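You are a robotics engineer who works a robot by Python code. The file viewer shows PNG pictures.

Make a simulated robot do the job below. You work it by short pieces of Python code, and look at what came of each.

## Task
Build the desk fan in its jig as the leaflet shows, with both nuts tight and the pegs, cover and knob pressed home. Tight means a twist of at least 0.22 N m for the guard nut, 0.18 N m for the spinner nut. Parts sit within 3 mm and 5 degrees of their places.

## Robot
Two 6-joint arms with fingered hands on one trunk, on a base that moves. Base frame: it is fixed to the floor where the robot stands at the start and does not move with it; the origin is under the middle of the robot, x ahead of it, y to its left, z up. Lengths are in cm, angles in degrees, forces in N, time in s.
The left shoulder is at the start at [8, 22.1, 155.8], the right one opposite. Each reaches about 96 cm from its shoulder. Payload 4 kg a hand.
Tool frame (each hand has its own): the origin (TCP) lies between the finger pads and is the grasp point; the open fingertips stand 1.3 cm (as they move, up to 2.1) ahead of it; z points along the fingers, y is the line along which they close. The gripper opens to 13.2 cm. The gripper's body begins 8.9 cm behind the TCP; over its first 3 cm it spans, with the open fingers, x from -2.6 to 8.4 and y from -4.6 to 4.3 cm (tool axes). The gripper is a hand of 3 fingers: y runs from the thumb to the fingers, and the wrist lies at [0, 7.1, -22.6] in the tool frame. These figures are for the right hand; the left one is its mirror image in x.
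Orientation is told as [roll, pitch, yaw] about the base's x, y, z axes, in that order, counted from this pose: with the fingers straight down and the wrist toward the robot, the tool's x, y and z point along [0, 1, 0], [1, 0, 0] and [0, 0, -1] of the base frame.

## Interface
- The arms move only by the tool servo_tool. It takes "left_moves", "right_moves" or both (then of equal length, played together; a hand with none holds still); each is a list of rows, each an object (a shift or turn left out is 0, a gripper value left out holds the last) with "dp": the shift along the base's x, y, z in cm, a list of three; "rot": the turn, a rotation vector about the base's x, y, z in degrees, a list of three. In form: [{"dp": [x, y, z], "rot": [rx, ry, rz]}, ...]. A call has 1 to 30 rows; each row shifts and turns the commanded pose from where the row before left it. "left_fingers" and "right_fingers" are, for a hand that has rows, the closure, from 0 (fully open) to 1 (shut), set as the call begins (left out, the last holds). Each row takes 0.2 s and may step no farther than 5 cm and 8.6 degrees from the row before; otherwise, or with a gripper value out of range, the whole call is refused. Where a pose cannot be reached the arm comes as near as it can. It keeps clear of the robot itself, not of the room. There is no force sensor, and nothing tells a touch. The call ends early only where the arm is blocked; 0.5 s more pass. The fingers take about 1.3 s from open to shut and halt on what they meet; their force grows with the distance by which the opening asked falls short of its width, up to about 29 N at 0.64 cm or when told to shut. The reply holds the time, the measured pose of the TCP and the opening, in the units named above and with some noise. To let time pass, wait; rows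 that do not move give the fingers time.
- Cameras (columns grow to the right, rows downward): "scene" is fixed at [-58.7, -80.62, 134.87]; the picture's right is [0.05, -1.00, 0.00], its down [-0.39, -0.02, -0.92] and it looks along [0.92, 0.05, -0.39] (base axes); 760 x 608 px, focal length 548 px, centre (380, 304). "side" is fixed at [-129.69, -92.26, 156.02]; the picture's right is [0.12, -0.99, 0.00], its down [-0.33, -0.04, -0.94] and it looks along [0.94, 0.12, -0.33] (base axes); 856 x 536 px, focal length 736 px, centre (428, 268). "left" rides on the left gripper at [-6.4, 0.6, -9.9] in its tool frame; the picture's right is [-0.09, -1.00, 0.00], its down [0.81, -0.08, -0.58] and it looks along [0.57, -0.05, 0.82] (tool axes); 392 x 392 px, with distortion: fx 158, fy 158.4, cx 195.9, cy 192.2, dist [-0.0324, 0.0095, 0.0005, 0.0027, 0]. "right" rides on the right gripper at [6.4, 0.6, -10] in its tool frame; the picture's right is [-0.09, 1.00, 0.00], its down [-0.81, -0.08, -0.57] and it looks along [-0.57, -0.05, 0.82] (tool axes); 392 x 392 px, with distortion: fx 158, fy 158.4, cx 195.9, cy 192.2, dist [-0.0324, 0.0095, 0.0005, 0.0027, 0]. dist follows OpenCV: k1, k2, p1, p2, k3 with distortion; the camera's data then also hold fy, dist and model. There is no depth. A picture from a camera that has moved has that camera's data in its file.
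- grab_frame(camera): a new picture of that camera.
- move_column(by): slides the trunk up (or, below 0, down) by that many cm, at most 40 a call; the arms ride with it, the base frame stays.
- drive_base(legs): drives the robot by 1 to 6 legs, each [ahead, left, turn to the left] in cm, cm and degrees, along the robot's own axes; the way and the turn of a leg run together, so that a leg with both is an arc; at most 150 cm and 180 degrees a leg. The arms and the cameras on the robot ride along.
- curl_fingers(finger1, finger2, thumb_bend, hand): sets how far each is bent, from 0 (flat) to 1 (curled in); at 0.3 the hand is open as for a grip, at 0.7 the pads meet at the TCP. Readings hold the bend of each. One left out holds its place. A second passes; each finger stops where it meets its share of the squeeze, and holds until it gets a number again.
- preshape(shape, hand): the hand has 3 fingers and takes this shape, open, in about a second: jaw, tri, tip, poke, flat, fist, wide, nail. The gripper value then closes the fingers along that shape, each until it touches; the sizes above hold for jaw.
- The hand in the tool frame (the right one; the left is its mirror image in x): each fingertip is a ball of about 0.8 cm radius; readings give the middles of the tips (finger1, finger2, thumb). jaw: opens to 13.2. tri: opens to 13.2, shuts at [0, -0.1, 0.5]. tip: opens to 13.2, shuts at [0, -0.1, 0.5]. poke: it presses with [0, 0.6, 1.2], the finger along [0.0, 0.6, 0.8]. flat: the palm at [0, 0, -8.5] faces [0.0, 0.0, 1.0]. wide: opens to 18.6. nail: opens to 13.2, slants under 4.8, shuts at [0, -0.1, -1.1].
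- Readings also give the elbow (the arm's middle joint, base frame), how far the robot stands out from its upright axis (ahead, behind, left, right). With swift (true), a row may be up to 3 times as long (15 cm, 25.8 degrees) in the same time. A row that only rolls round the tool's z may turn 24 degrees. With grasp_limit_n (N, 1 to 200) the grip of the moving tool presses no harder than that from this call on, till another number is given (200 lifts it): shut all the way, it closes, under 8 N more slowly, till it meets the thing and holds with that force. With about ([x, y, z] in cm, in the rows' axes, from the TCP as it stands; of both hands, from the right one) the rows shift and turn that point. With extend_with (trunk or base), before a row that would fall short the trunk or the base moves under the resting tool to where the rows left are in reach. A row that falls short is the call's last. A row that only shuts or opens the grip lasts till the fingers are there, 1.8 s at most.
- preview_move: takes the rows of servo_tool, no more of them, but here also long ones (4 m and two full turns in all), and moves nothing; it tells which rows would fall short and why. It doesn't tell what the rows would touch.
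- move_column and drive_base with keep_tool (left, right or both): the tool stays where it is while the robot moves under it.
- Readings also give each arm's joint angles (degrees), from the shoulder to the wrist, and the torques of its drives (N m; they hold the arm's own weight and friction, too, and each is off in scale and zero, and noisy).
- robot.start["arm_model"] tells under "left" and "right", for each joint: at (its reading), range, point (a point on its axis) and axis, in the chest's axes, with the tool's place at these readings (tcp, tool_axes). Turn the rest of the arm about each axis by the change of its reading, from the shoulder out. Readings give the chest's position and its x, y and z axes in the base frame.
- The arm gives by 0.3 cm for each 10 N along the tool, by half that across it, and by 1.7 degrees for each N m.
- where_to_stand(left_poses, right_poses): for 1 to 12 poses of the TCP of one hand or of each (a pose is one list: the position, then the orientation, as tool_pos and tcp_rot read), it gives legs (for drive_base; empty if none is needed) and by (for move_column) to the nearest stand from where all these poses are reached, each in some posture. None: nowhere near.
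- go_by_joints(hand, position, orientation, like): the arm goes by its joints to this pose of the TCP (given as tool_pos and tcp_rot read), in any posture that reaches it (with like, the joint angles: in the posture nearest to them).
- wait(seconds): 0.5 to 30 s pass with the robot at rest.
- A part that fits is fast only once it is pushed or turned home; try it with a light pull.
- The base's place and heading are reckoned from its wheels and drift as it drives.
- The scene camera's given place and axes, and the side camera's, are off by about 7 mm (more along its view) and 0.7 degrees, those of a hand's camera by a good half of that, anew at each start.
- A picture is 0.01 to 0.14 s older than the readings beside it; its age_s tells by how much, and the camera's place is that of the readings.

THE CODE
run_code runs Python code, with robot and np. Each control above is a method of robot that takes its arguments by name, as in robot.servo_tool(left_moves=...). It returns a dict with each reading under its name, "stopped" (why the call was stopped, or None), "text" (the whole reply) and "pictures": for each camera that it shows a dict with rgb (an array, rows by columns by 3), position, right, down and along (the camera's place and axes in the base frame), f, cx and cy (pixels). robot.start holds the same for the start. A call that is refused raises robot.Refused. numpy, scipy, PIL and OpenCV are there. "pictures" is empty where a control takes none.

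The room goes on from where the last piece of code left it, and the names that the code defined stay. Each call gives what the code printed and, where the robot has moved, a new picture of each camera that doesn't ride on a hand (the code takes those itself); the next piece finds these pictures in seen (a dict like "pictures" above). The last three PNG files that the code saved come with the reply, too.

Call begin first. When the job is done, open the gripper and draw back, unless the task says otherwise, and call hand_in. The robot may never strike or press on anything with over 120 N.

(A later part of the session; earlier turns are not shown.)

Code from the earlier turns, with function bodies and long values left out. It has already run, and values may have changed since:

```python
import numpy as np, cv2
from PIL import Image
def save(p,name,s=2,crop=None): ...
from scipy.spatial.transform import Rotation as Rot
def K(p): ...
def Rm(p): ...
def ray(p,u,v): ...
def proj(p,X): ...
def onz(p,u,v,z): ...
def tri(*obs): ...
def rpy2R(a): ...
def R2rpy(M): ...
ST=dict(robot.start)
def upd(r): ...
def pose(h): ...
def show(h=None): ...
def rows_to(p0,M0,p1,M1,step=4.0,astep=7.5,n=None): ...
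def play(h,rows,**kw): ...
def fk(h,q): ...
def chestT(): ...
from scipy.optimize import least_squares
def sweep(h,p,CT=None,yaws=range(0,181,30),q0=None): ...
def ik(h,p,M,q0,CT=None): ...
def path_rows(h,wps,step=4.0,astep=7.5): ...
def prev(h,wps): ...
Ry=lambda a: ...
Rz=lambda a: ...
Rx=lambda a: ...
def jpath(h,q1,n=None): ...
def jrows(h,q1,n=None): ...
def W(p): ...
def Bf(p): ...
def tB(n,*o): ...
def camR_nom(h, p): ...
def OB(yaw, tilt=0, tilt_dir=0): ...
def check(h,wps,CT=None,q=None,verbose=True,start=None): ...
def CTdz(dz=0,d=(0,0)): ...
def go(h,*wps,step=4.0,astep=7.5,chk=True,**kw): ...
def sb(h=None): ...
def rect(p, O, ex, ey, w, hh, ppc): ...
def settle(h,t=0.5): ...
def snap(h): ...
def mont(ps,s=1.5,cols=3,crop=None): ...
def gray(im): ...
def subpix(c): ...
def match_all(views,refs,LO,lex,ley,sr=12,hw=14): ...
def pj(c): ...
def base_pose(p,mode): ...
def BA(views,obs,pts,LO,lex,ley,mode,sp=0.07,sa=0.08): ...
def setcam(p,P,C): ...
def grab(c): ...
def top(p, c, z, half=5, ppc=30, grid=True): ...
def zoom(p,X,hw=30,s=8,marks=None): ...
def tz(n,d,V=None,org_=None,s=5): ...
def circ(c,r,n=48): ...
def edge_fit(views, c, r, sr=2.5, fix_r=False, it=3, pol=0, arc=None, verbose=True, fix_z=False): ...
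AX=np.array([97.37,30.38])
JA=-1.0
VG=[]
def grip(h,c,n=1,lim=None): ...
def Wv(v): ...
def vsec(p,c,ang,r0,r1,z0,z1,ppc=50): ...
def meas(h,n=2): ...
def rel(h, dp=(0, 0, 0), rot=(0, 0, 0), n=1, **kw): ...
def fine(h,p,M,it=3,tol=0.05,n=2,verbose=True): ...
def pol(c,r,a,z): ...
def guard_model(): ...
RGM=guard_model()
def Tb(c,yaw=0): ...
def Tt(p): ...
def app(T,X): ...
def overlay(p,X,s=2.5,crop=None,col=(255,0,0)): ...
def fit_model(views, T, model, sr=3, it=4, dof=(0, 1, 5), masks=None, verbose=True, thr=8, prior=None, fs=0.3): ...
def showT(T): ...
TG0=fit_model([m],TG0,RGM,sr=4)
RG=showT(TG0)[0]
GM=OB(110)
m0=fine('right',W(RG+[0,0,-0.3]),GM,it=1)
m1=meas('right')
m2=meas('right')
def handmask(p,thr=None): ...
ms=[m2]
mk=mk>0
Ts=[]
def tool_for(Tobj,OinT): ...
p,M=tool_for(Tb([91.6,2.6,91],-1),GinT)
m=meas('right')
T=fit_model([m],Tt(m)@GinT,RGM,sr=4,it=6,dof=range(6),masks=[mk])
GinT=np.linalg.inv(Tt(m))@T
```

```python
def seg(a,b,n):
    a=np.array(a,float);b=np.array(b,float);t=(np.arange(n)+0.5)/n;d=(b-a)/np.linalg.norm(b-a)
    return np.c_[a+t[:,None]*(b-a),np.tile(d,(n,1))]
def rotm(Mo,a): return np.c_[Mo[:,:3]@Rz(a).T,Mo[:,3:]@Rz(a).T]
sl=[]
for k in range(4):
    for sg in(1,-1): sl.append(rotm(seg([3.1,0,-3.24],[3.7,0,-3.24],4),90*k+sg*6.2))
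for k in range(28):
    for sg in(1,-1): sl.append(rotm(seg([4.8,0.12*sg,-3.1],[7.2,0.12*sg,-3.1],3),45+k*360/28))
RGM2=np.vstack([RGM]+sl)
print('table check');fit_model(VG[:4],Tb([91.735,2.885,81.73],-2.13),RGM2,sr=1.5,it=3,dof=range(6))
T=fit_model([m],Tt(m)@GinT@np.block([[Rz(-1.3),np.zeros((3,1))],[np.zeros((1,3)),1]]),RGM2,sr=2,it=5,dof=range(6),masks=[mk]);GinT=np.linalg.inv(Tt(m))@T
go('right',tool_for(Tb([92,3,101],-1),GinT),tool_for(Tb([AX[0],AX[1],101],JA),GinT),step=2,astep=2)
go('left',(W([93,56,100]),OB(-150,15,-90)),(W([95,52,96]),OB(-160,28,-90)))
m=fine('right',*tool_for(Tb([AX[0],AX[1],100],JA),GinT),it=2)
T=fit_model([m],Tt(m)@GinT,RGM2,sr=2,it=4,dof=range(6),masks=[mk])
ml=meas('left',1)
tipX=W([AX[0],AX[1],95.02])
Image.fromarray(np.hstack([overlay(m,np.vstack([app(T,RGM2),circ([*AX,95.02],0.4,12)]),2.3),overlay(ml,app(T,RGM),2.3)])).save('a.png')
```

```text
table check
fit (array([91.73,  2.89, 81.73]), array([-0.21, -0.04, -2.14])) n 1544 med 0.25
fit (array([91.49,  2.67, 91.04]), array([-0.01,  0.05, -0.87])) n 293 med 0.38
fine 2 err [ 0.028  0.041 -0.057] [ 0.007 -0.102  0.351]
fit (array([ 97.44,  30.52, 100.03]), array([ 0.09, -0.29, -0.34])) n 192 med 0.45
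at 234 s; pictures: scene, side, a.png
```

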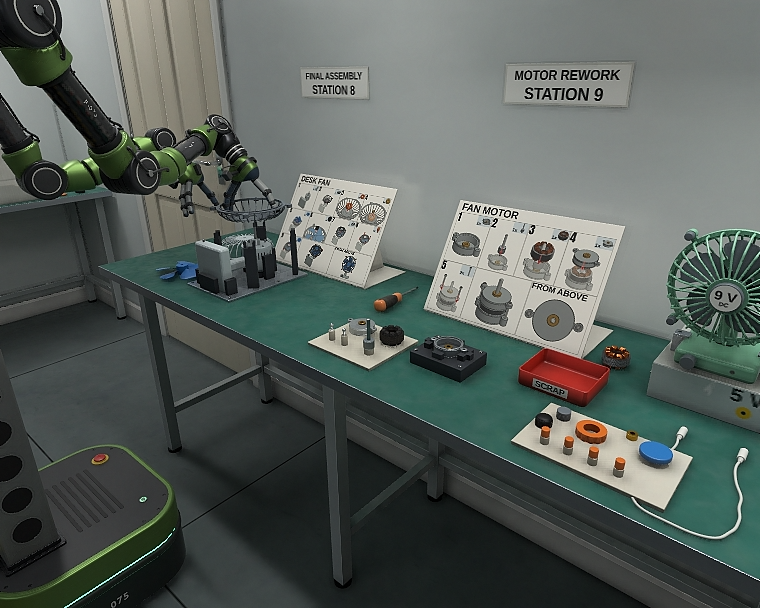

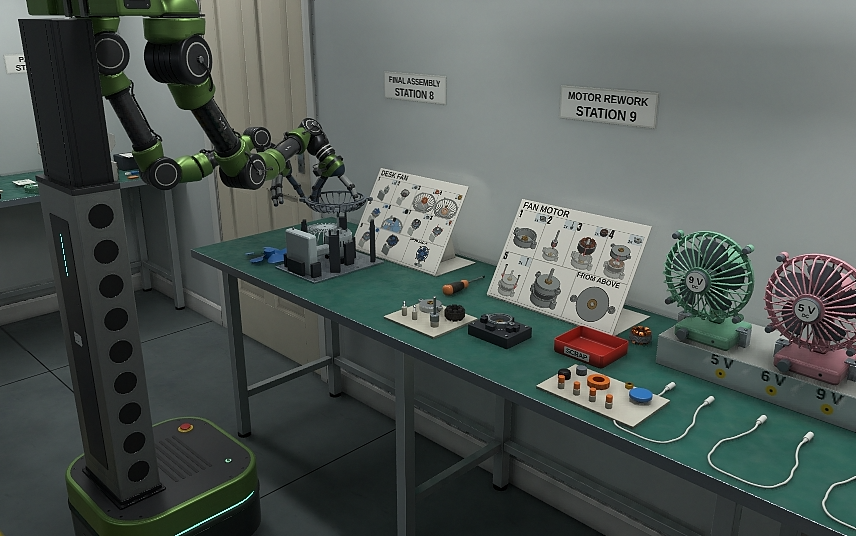

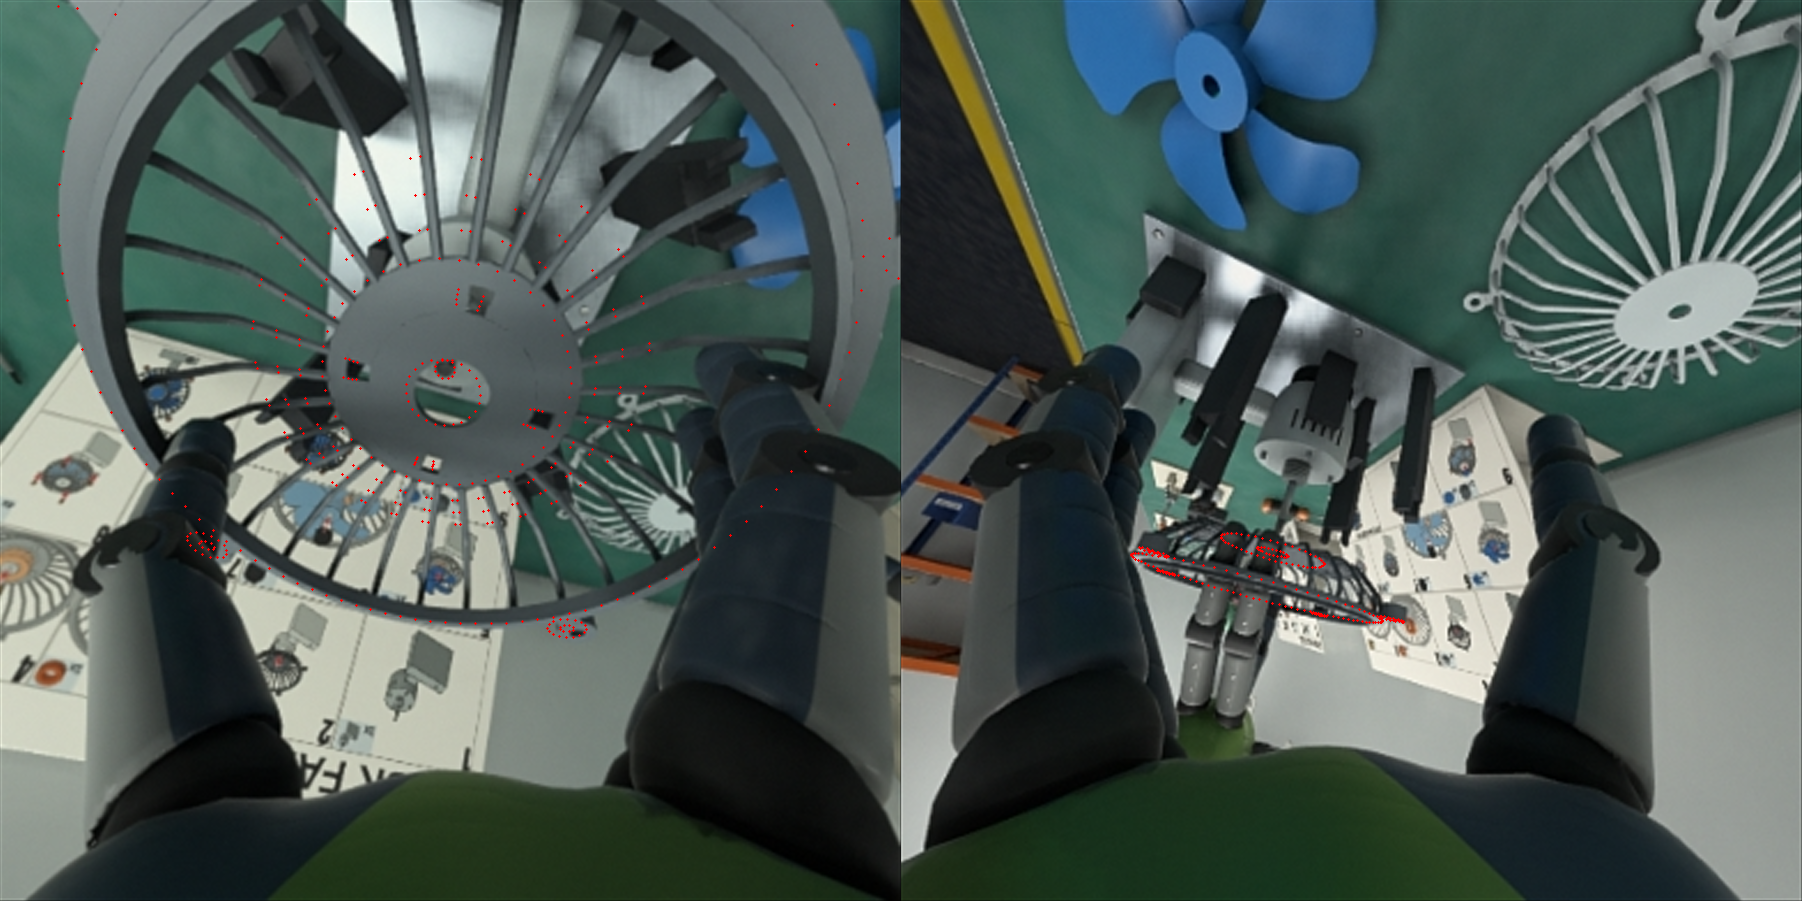

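```python
print(ST['right_opening'],ST['right_fingertips'],ST['right_bend'])
m=meas('right')
T=fit_model([m],Tt(m)@GinT,RGM,sr=8,it=7,dof=range(6),masks=[mk])
T=fit_model([m],T,RGM2,sr=3,it=5,dof=range(6),masks=[mk])
GinT=np.linalg.inv(Tt(m))@T
print('tips in guard',app(np.linalg.inv(GinT),np.array(ST['right_fingertips'])),ST['right_fingertips'])
save(overlay(m,np.vstack([app(T,RGM2),circ([*AX,95.02],0.4,12)]),2.8),'r.png',1)
```

```text
15.07 [[1.15, 8.24, 0.01], [-1.18, 8.3, 0.0], [0.01, -8.23, 0.0]] [0.22, 0.22, 0.31]
fit (array([ 97.38,  30.88, 100.21]), array([-0.61,  0.86,  0.32])) n 110 med 0.37
fit (array([ 97.39,  30.88, 100.21]), array([-0.65,  0.91, -0.2 ])) n 274 med 0.45
tips in guard [[-3.849  7.215 -2.533]
 [-1.679  8.06  -2.448]
 [ 2.718 -7.845 -0.914]] [[1.15, 8.24, 0.01], [-1.18, 8.3, 0.0], [0.01, -8.23, 0.0]]
at 235 s; pictures: scene, side, r.png
```

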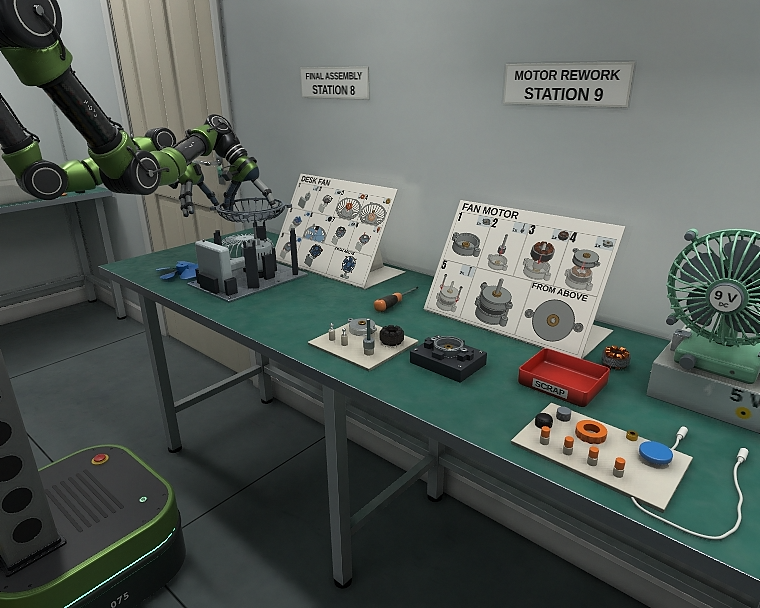

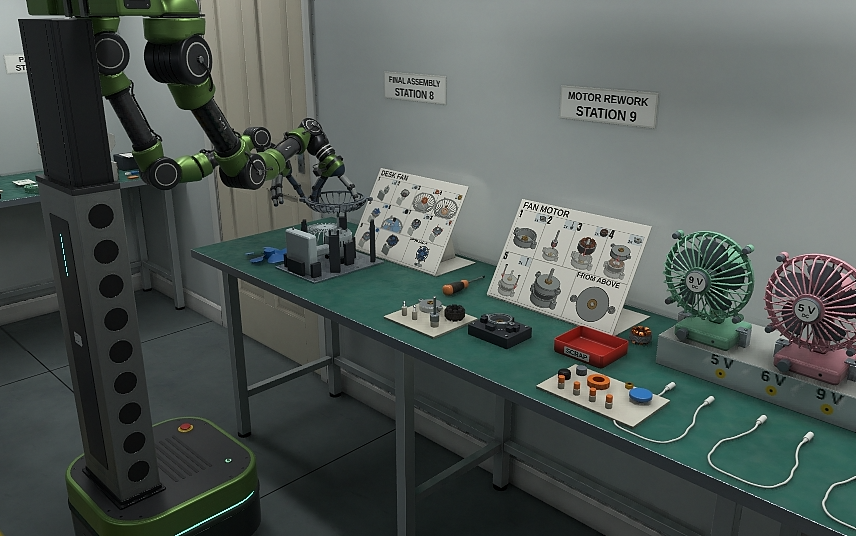

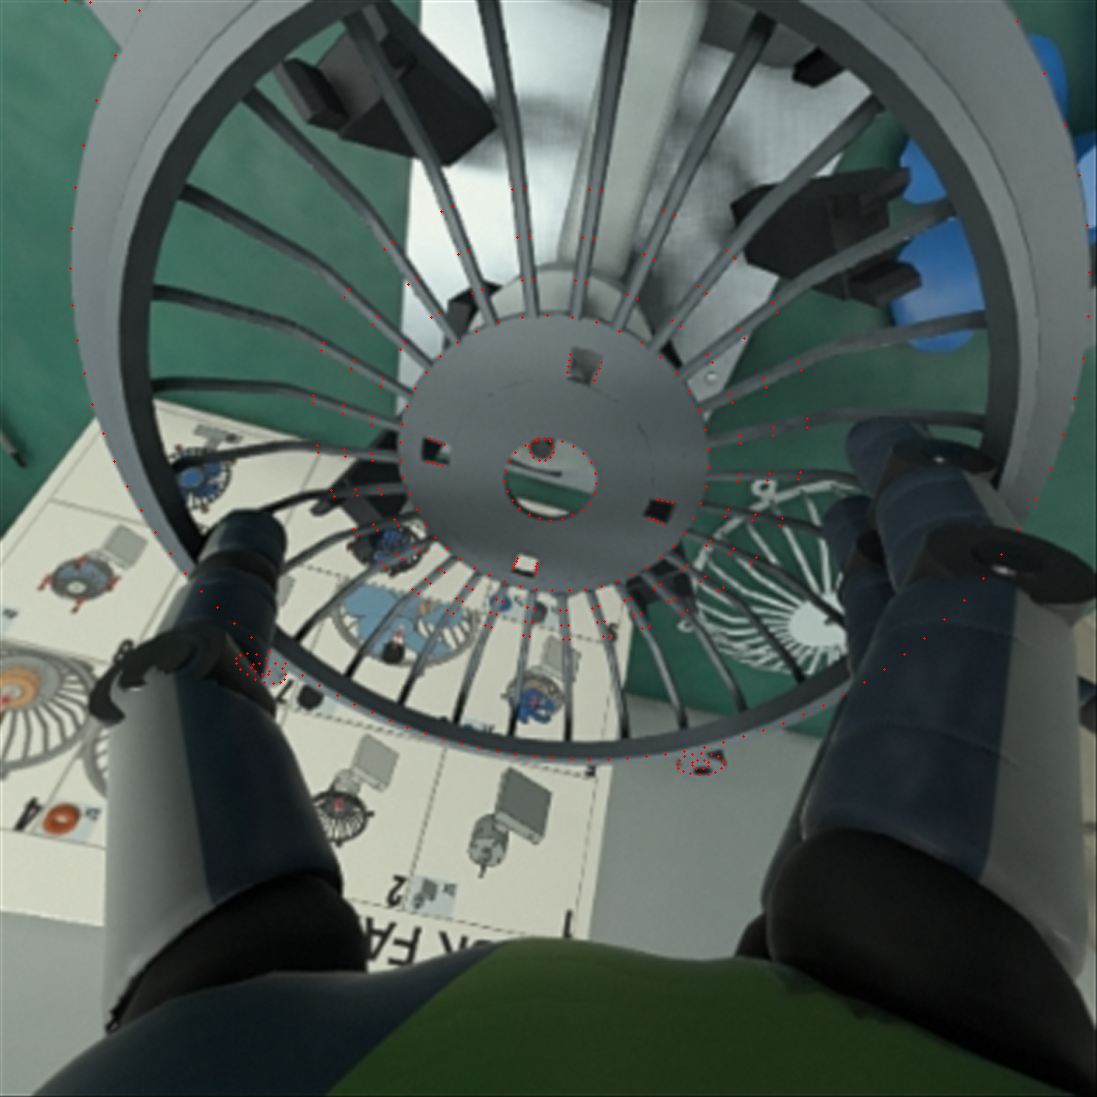

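```python
def refit(h,OinT,model,mask,model0=None,n=2,sr=3):
    m=meas(h,n);T=Tt(m)@OinT
    if model0 is not None: T=fit_model([m],T,model0,sr=6,it=5,dof=range(6),masks=[mask],verbose=False)
    T=fit_model([m],T,model,sr=sr,it=4,dof=range(6),masks=[mask])
    return m,T,np.linalg.inv(Tt(m))@T
def step_to(h,m,p,M,step=0.8,astep=1.0,**kw):
    return play(h,rows_to(m['tp'],m['tM'],p,M,step,astep),**kw)
for z in(100,97.3,94.6):
    step_to('right',m,*tool_for(Tb([*AX,z],JA),GinT))
    m,T,GinT=refit('right',GinT,RGM2,mk,RGM);print(ST['right_fingertips'])
    if np.abs(showT(T)[0][:2]-AX).max()>0.5: break
ml=meas('left',1)
Image.fromarray(np.hstack([overlay(m,np.vstack([app(T,RGM2),circ([*AX,95.02],0.4,12)]),2.3),cv2.resize(zoom(ml,W([*AX,92]),75,6,app(T,RGM)),(901,901))])).save('a.png')
```

```text
fit (array([ 97.37,  30.45, 100.  ]), array([ 0.56, -1.36, -0.81])) n 261 med 0.28
[[1.15, 8.24, 0.01], [-1.18, 8.3, 0.0], [0.01, -8.23, 0.0]]
fit (array([97.31, 30.46, 97.24]), array([-0.24,  0.05, -0.82])) n 269 med 0.27
[[1.15, 8.24, 0.01], [-1.18, 8.3, 0.0], [0.01, -8.23, 0.0]]
fit (array([97.34, 30.39, 94.7 ]), array([-0.37, -0.48, -1.28])) n 260 med 0.25
[[1.15, 8.24, 0.01], [-1.18, 8.3, 0.0], [0.01, -8.23, 0.0]]
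at 242 s; pictures: scene, side, a.png
```

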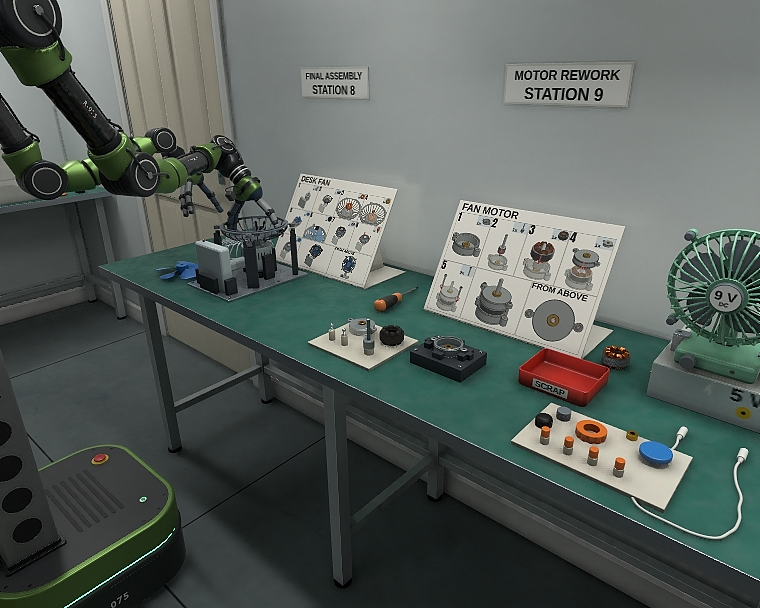

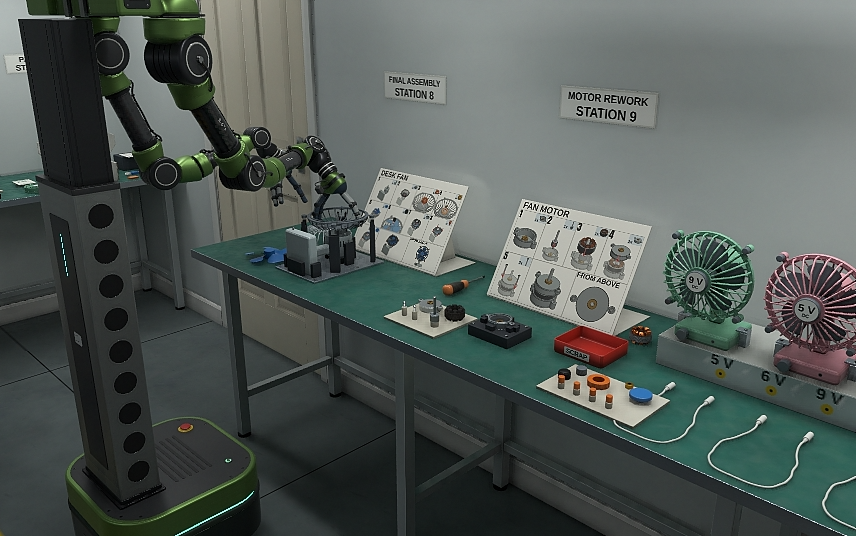

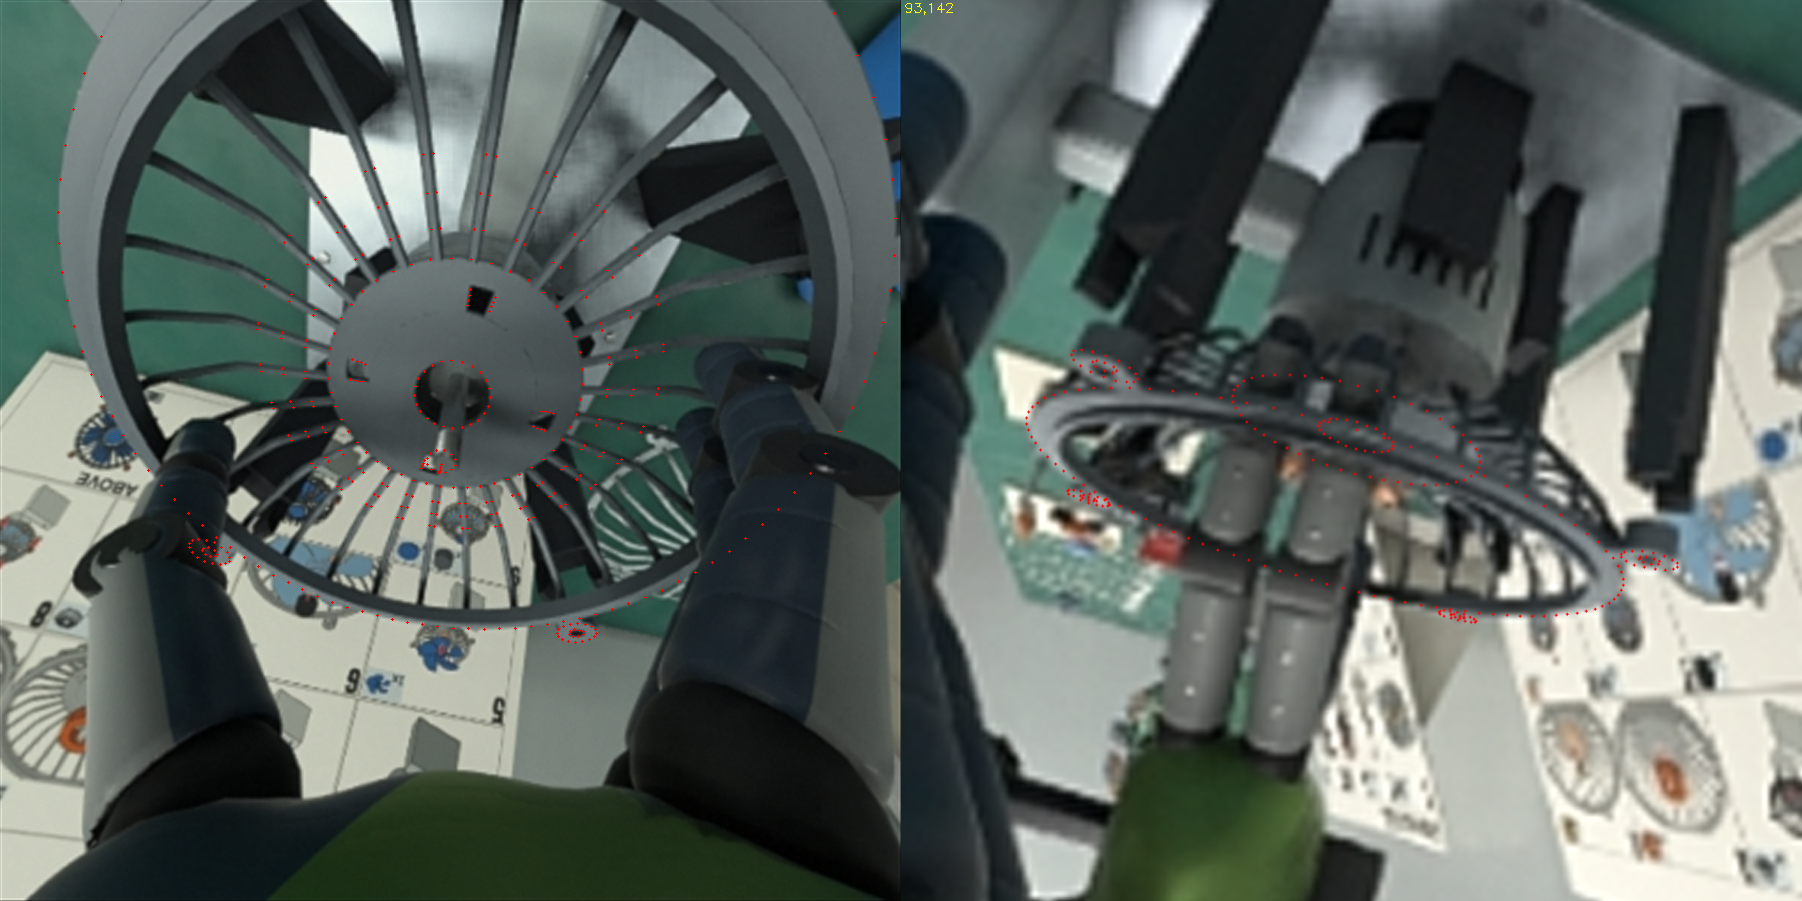

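```python
for z in(93.7,93.0,92.4,92.0):
    G_old=GinT.copy()
    step_to('right',m,*tool_for(Tb([*AX,z],JA),GinT),step=0.3,astep=0.4)
    m,T,GinT=refit('right',GinT,RGM2,mk,RGM);print(z,ST['right_fingertips'],'slip',(GinT[:3,3]-G_old[:3,3]).round(2))
    if np.abs(showT(T)[0]-[*AX,z]).max()>0.25: break
ml=meas('left',1)
Image.fromarray(np.hstack([overlay(m,np.vstack([circ([*AX,95.02],0.4,12)]),2.3),cv2.resize(zoom(ml,W([*AX,92]),75,6),(901,901))])).save('a.png')
```

```text
fit (array([97.31, 30.26, 93.72]), array([ 0.55,  0.24, -0.8 ])) n 274 med 0.28
93.7 [[1.15, 8.24, 0.01], [-1.18, 8.3, 0.0], [0.01, -8.23, 0.0]] slip [ 0.   -0.07  0.  ]
fit (array([97.4 , 30.42, 93.03]), array([ 0.25,  0.29, -0.74])) n 259 med 0.27
93.0 [[1.15, 8.24, 0.01], [-1.18, 8.3, 0.0], [-0.07, -8.16, 0.02]] slip [-0.02  0.01 -0.01]
fit (array([97.33, 30.45, 92.31]), array([-0.48, -0.56, -1.42])) n 247 med 0.3
92.4 [[1.15, 8.24, 0.01], [-1.18, 8.3, 0.0], [-0.07, -8.16, 0.02]] slip [0.03 0.08 0.  ]
fit (array([97.39, 30.34, 92.01]), array([ 0.22,  0.03, -0.8 ])) n 251 med 0.31
92.0 [[1.15, 8.24, 0.01], [-1.18, 8.3, 0.0], [-0.07, -8.16, 0.02]] slip [-0.01 -0.05  0.  ]
at 251 s; pictures: scene, side, a.png
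```

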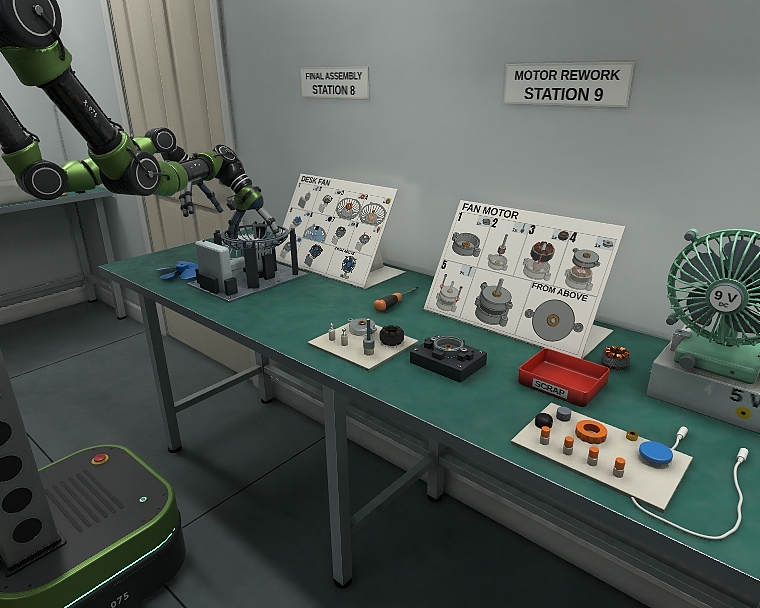

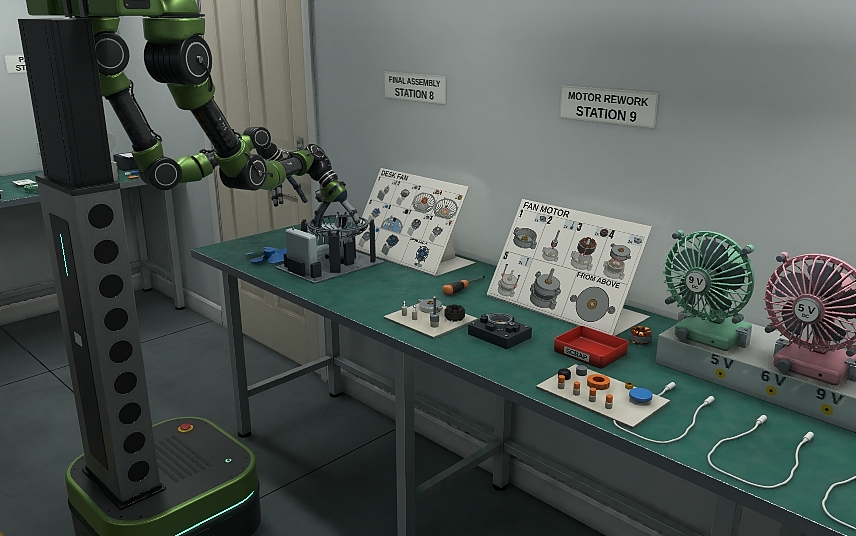

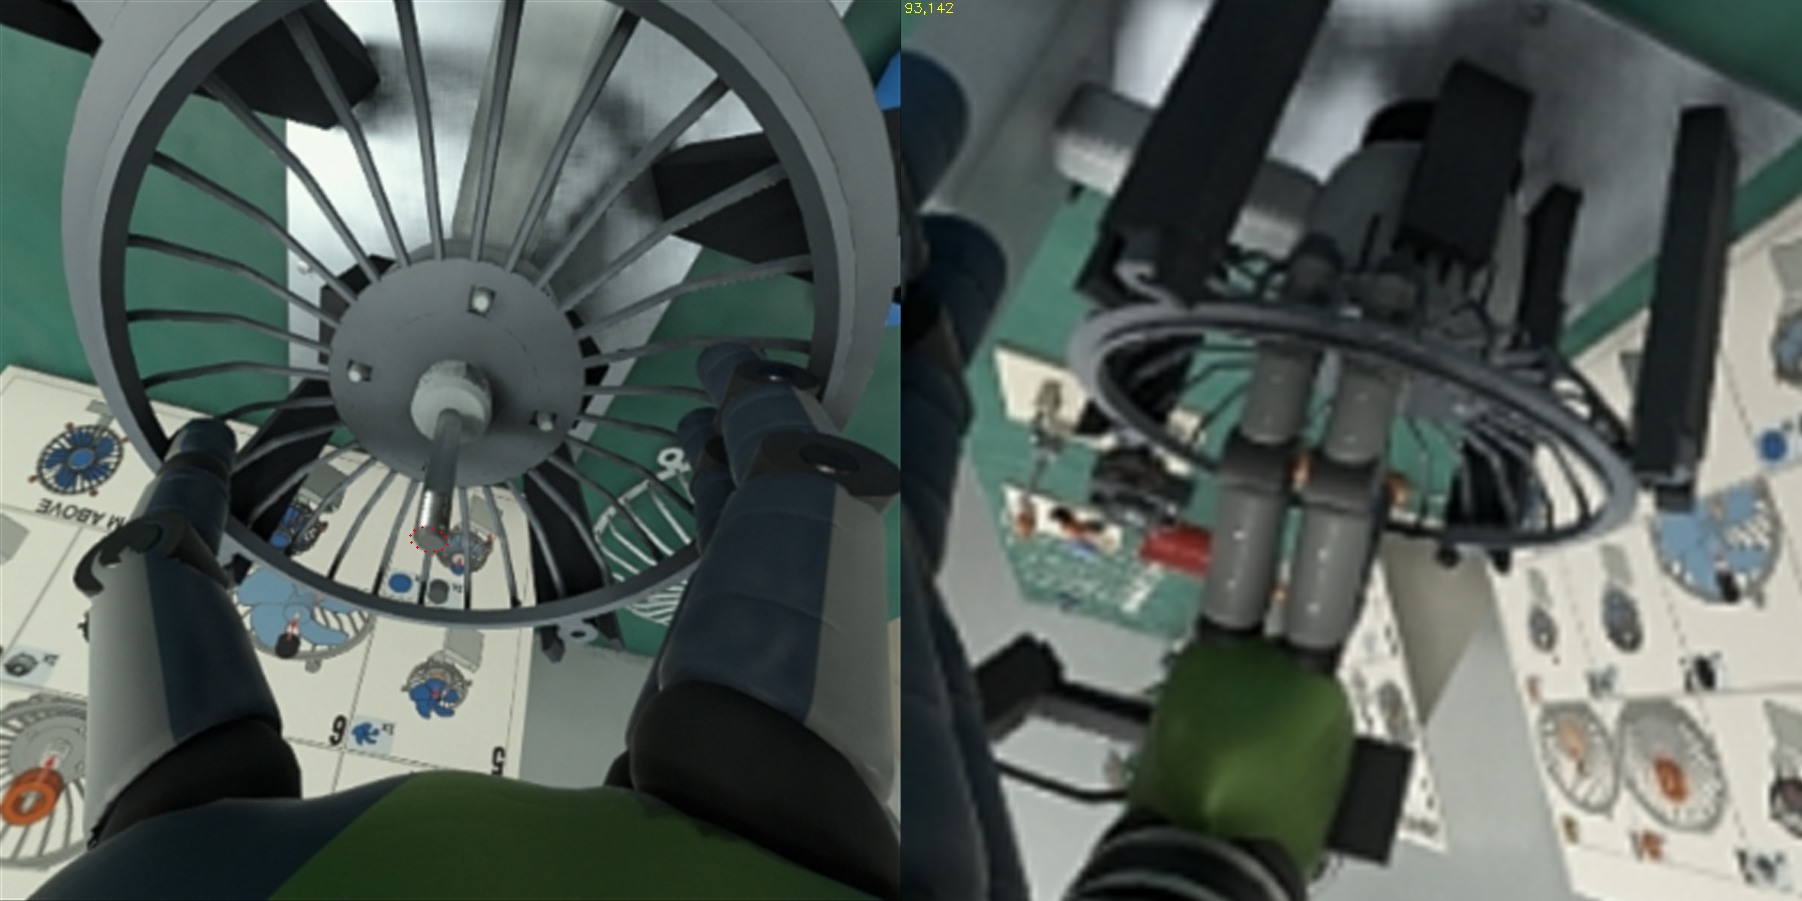

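```python
rel('right',[0,0,-0.12]);settle('right')
grip('right',0.215);settle('right');print(ST['right_fingertips'])
rel('right',[0,0,0.3],n=1,right_fingers=0.255);settle('right');print(ST['right_fingertips'])
ma=meas('right',1)
rel('right',[0,0,0.6],n=2,right_fingers=0.31);settle('right');print(ST['right_fingertips'])
mb=meas('right',1)
rel('right',[0,0,6],n=6);m=meas('right')
upd(robot.preshape(shape='jaw',hand='right'))
m=meas('right')
TRG=fit_model([m],Tb([*AX,91.9],JA),RGM2,sr=3,it=4,dof=range(6),masks=[mk])
Image.fromarray(mont([ma,mb,overlay(m,app(TRG,RGM),1)],1.6,3)).save('a.png')
```

```text
[[1.19, 8.23, 0.07], [-1.23, 8.25, 0.02], [-0.07, -8.26, 0.01]]
[[1.26, 7.7, 0.44], [-1.19, 7.59, 0.37], [0.04, -7.79, 0.32]]
[[1.19, 7.31, 0.5], [-1.18, 7.37, 0.52], [0.03, -7.41, 0.46]]
fit (array([97.44, 30.46, 92.06]), array([ 0.11, -0.04, -0.67])) n 385 med 0.26
at 263 s; pictures: scene, side, a.png
```

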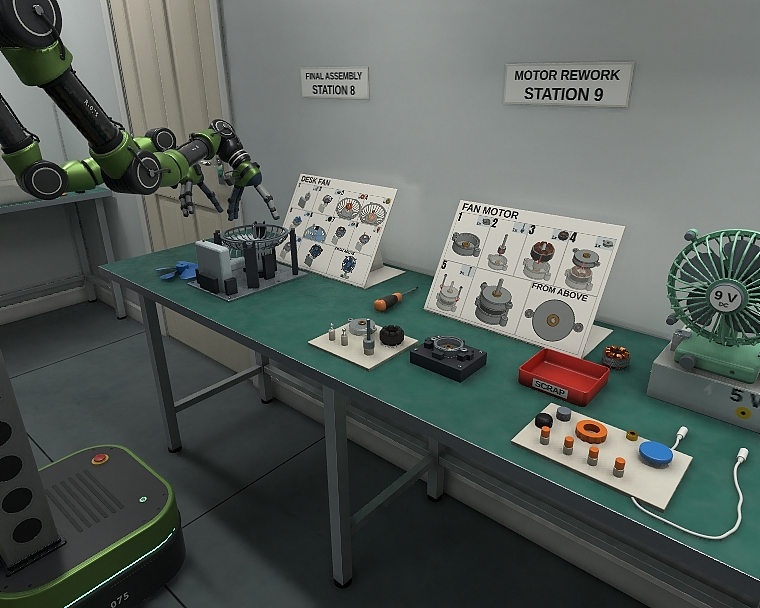

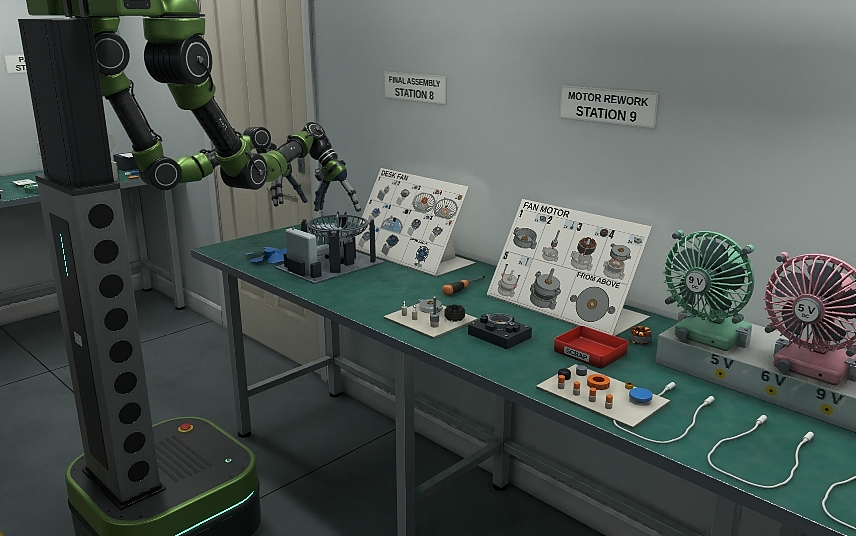

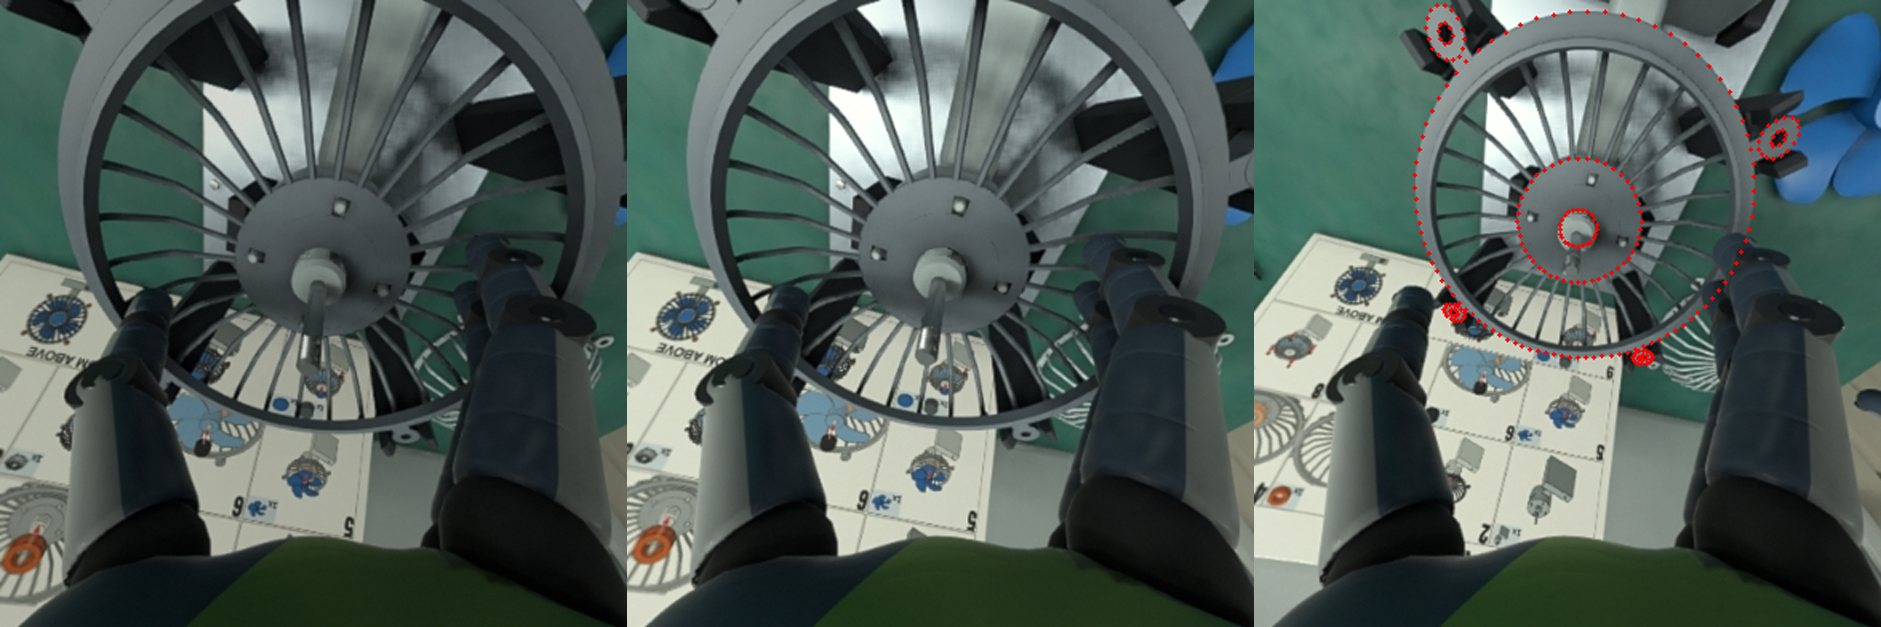

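```python
go('right',(W([97,28,103]),OB(115)),(W([92,10,103]),OB(120)))
VF=[];VB=[]
for p,o,V in [([100,54,96],(-120,10),VF),([110,55,94],(-100,0),VF),([108,58,93],(-150,0),VF),([106,56,90],(-110,25),VF),([88,54,93],(-100,0),VB),([84,53,89],(-125,0),VB),([82,55,89],(-155,0),VB),([79,53,85],(-120,20),VB)]:
    try:
        go('left',(W(p),OB(*o)));V.append(meas('left',1));sb('left')
    except RuntimeError: pass
go('left',(W([86,60,100]),OB(-125)))
Image.fromarray(mont(VF+VB,1.2,4)).save('a.png')
```

```text
left t 267.1 B [100.038  53.841  95.96 ] rpy [   8.9    5.2 -119.6] open 13.17 q [ -17.8   23.5   80.8  -42.3  -85.3 -102.4]
NOT MOVED: ik err 2.06 margin 10.1
left t 269.2 B [107.977  58.087  92.81 ] rpy [  -0.3   -0.3 -149.8] open 13.17 q [  -8.8   37.5   54.3  -27.6  -62.  -134.1]
left t 271.7 B [105.838  56.061  90.23 ] rpy [  23.7    8.7 -108.4] open 13.17 q [-15.7  25.2  64.6 -50.7 -69.9 -75.6]
left t 274.3 B [88.13  54.225 92.82 ] rpy [   0.    -0.3 -100. ] open 13.17 q [ -20.4   14.9   89.7  -41.3 -107.8  -91.3]
left t 276.3 B [84.047 53.037 89.01 ] rpy [   0.1    0.  -125. ] open 13.17 q [ -24.     4.4   96.8  -39.2  -91.7 -105.2]
left t 278.4 B [81.942 54.951 89.12 ] rpy [   0.     0.  -154.8] open 13.17 q [ -20.    -4.2  106.6  -28.6  -73.8 -133.5]
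left t 280.8 B [78.958 52.892 84.95 ] rpy [  17.8   10.  -118.5] open 13.17 q [-34.1 -11.1 101.9 -52.1 -81.6 -75.3]
at 283 s; pictures: scene, side, a.png
```

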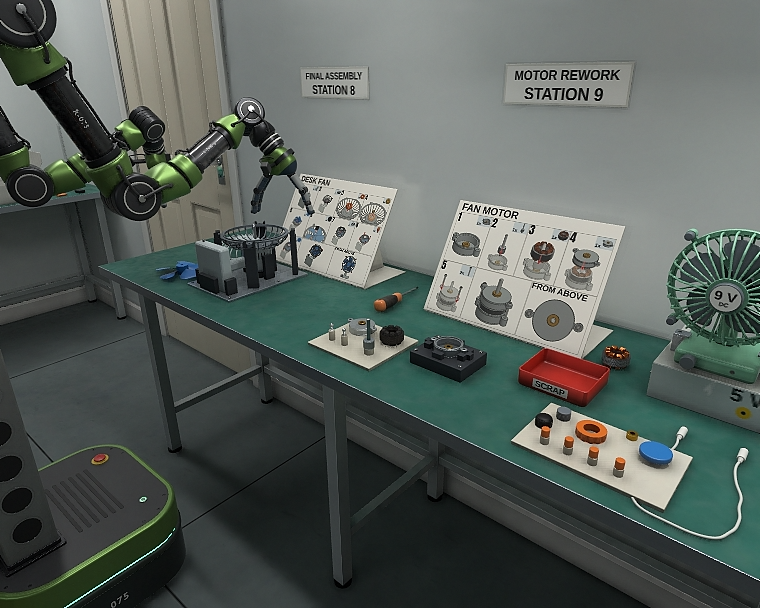

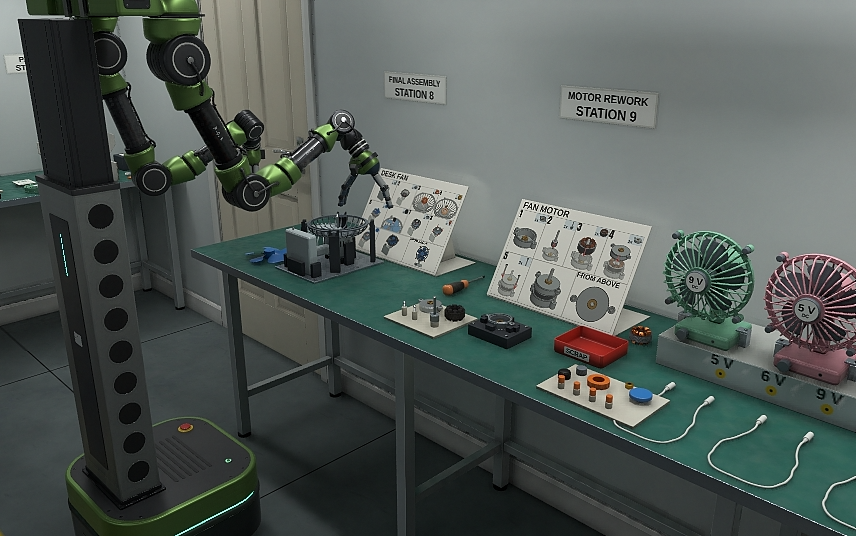

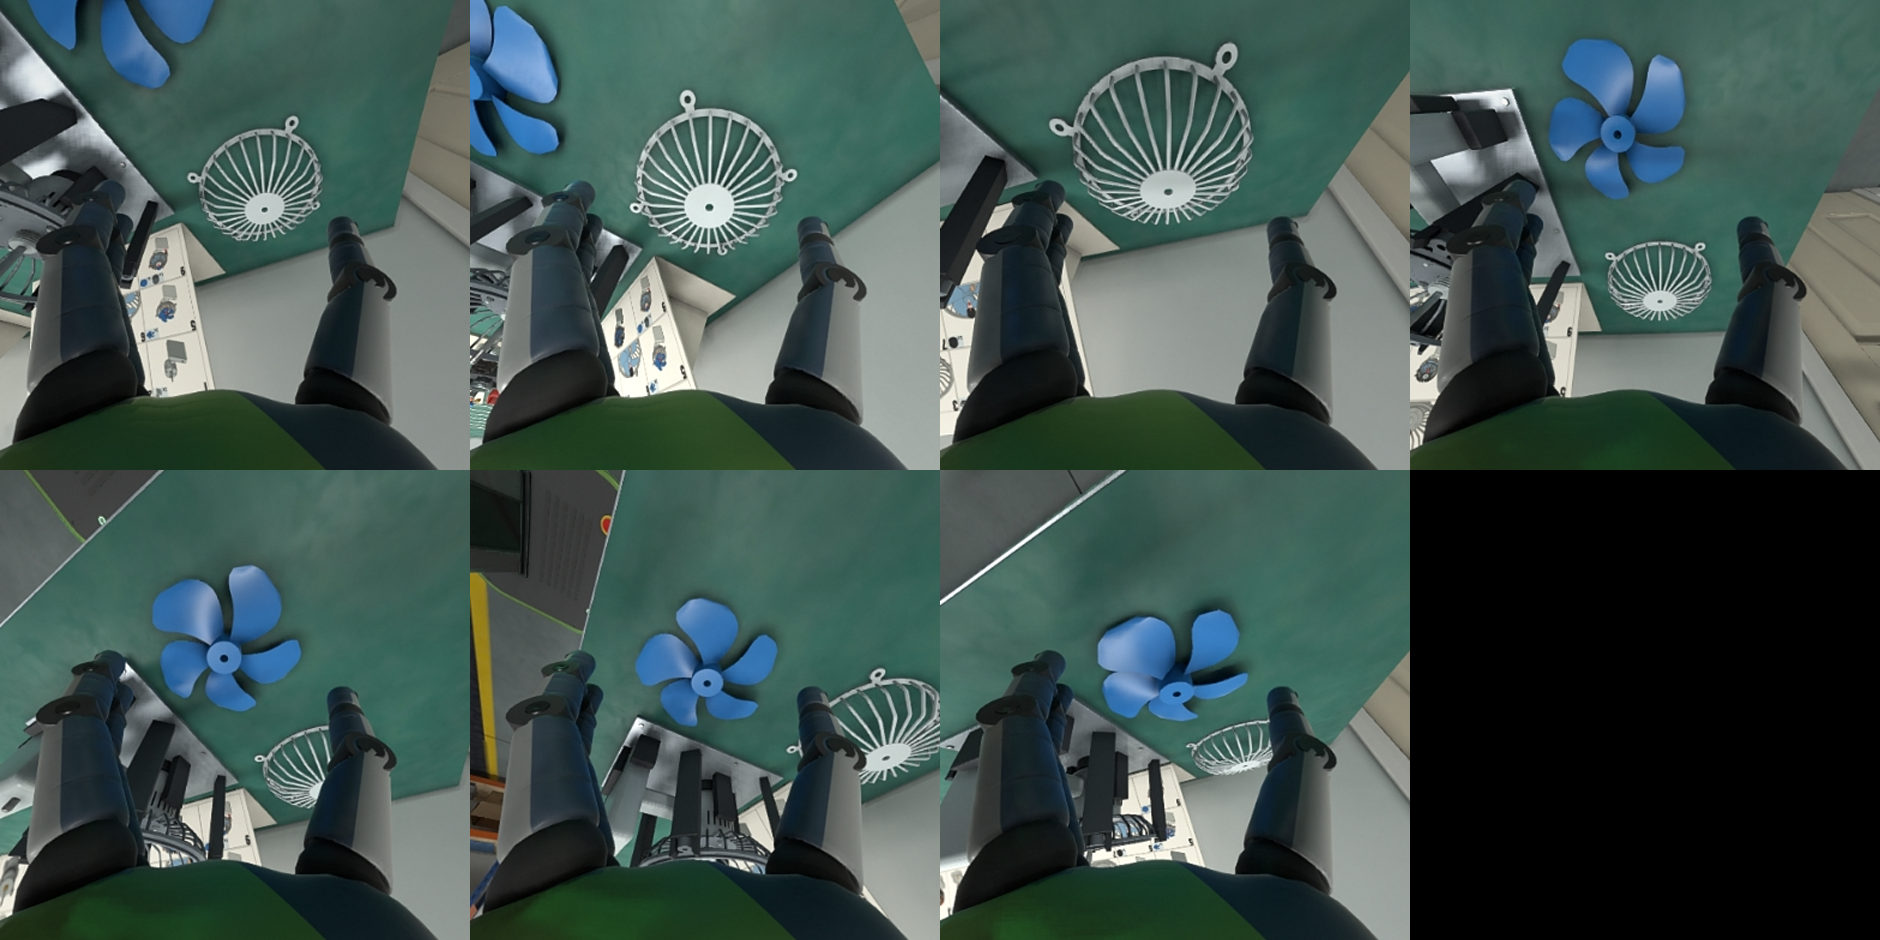

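```python
bh=tB('blade hole',(VB[0],(1617-1410)/1.2,134/1.2),(VB[1],224/1.2,(658-470)/1.2),(VB[2],(707-470)/1.2,(683-470)/1.2),(VB[3],(1177-940)/1.2,(693-470)/1.2))
bh=edge_fit(VB,Bf(bh),1.8,sr=3);edge_fit(VB,bh[:3],0.43,sr=2)
fh=tB('fg hole',(VF[0],264/1.2,209/1.2),(VF[1],(709-470)/1.2,207/1.2),(VF[2],(1168-940)/1.2,191/1.2))
fd=edge_fit(VF,Bf(fh),2.7,sr=3,pol=-1);edge_fit(VF,fd[:3],0.4,sr=2)
l1=tB('lug',(VF[0],292/1.2,122/1.2),(VF[1],(688-470)/1.2,99/1.2),(VF[2],(1226-940)/1.2,57/1.2))
l2=tB('lug',(VF[0],194/1.2,178/1.2),(VF[1],(636-470)/1.2,207/1.2),(VF[2],(1061-940)/1.2,127/1.2))
for l in(l1,l2):
    x=edge_fit(VF,Bf(l),0.8,sr=2,pol=-1);print(np.degrees(np.arctan2(x[1]-fd[1],x[0]-fd[0])),np.hypot(*(x[:2]-fd[:2])));edge_fit(VF,x[:3],0.35,sr=1.5)
Image.fromarray(np.hstack([top(VF[1],fd[:2],78.3,13,32),top(VB[0],bh[:2],bh[2]-0.8,13,32)])).save('a.png')
Image.fromarray(np.hstack([zoom(VF[2],W([*fd[:2],81]),90,5),zoom(VB[3],W(bh[:3]),75,6)])).save('b.png')
```

```text
blade hole [84.599 51.752 80.797] [0.057 0.04  0.098 0.043]
circle [84.588 51.735 80.795  1.771] n 272 med 0.31
circle [84.57  51.736 80.857  0.398] n 288 med 0.27
fg hole [111.019  55.287  82.981] [0.026 0.012 0.036]
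circle [110.976  55.284  83.049   2.968] n 215 med 0.23
circle [110.964  55.3    83.097   0.453] n 216 med 0.01
lug [102.844  62.61   78.397] [0.048 0.073 0.025]
lug [103.841  47.235  78.637] [0.101 0.025 0.079]
circle [102.808  62.507  78.569   0.837] n 188 med 0.21
138.51157477430237 10.903354991797784
circle [102.796  62.537  78.563   0.34 ] n 216 med 0.22
circle [103.776  47.031  78.518   0.841] n 200 med 0.04
-131.0982412610744 10.952215934090605
circle [103.754  47.026  78.565   0.337] n 216 med 0.02
at 283 s; pictures: a.png, b.png
```

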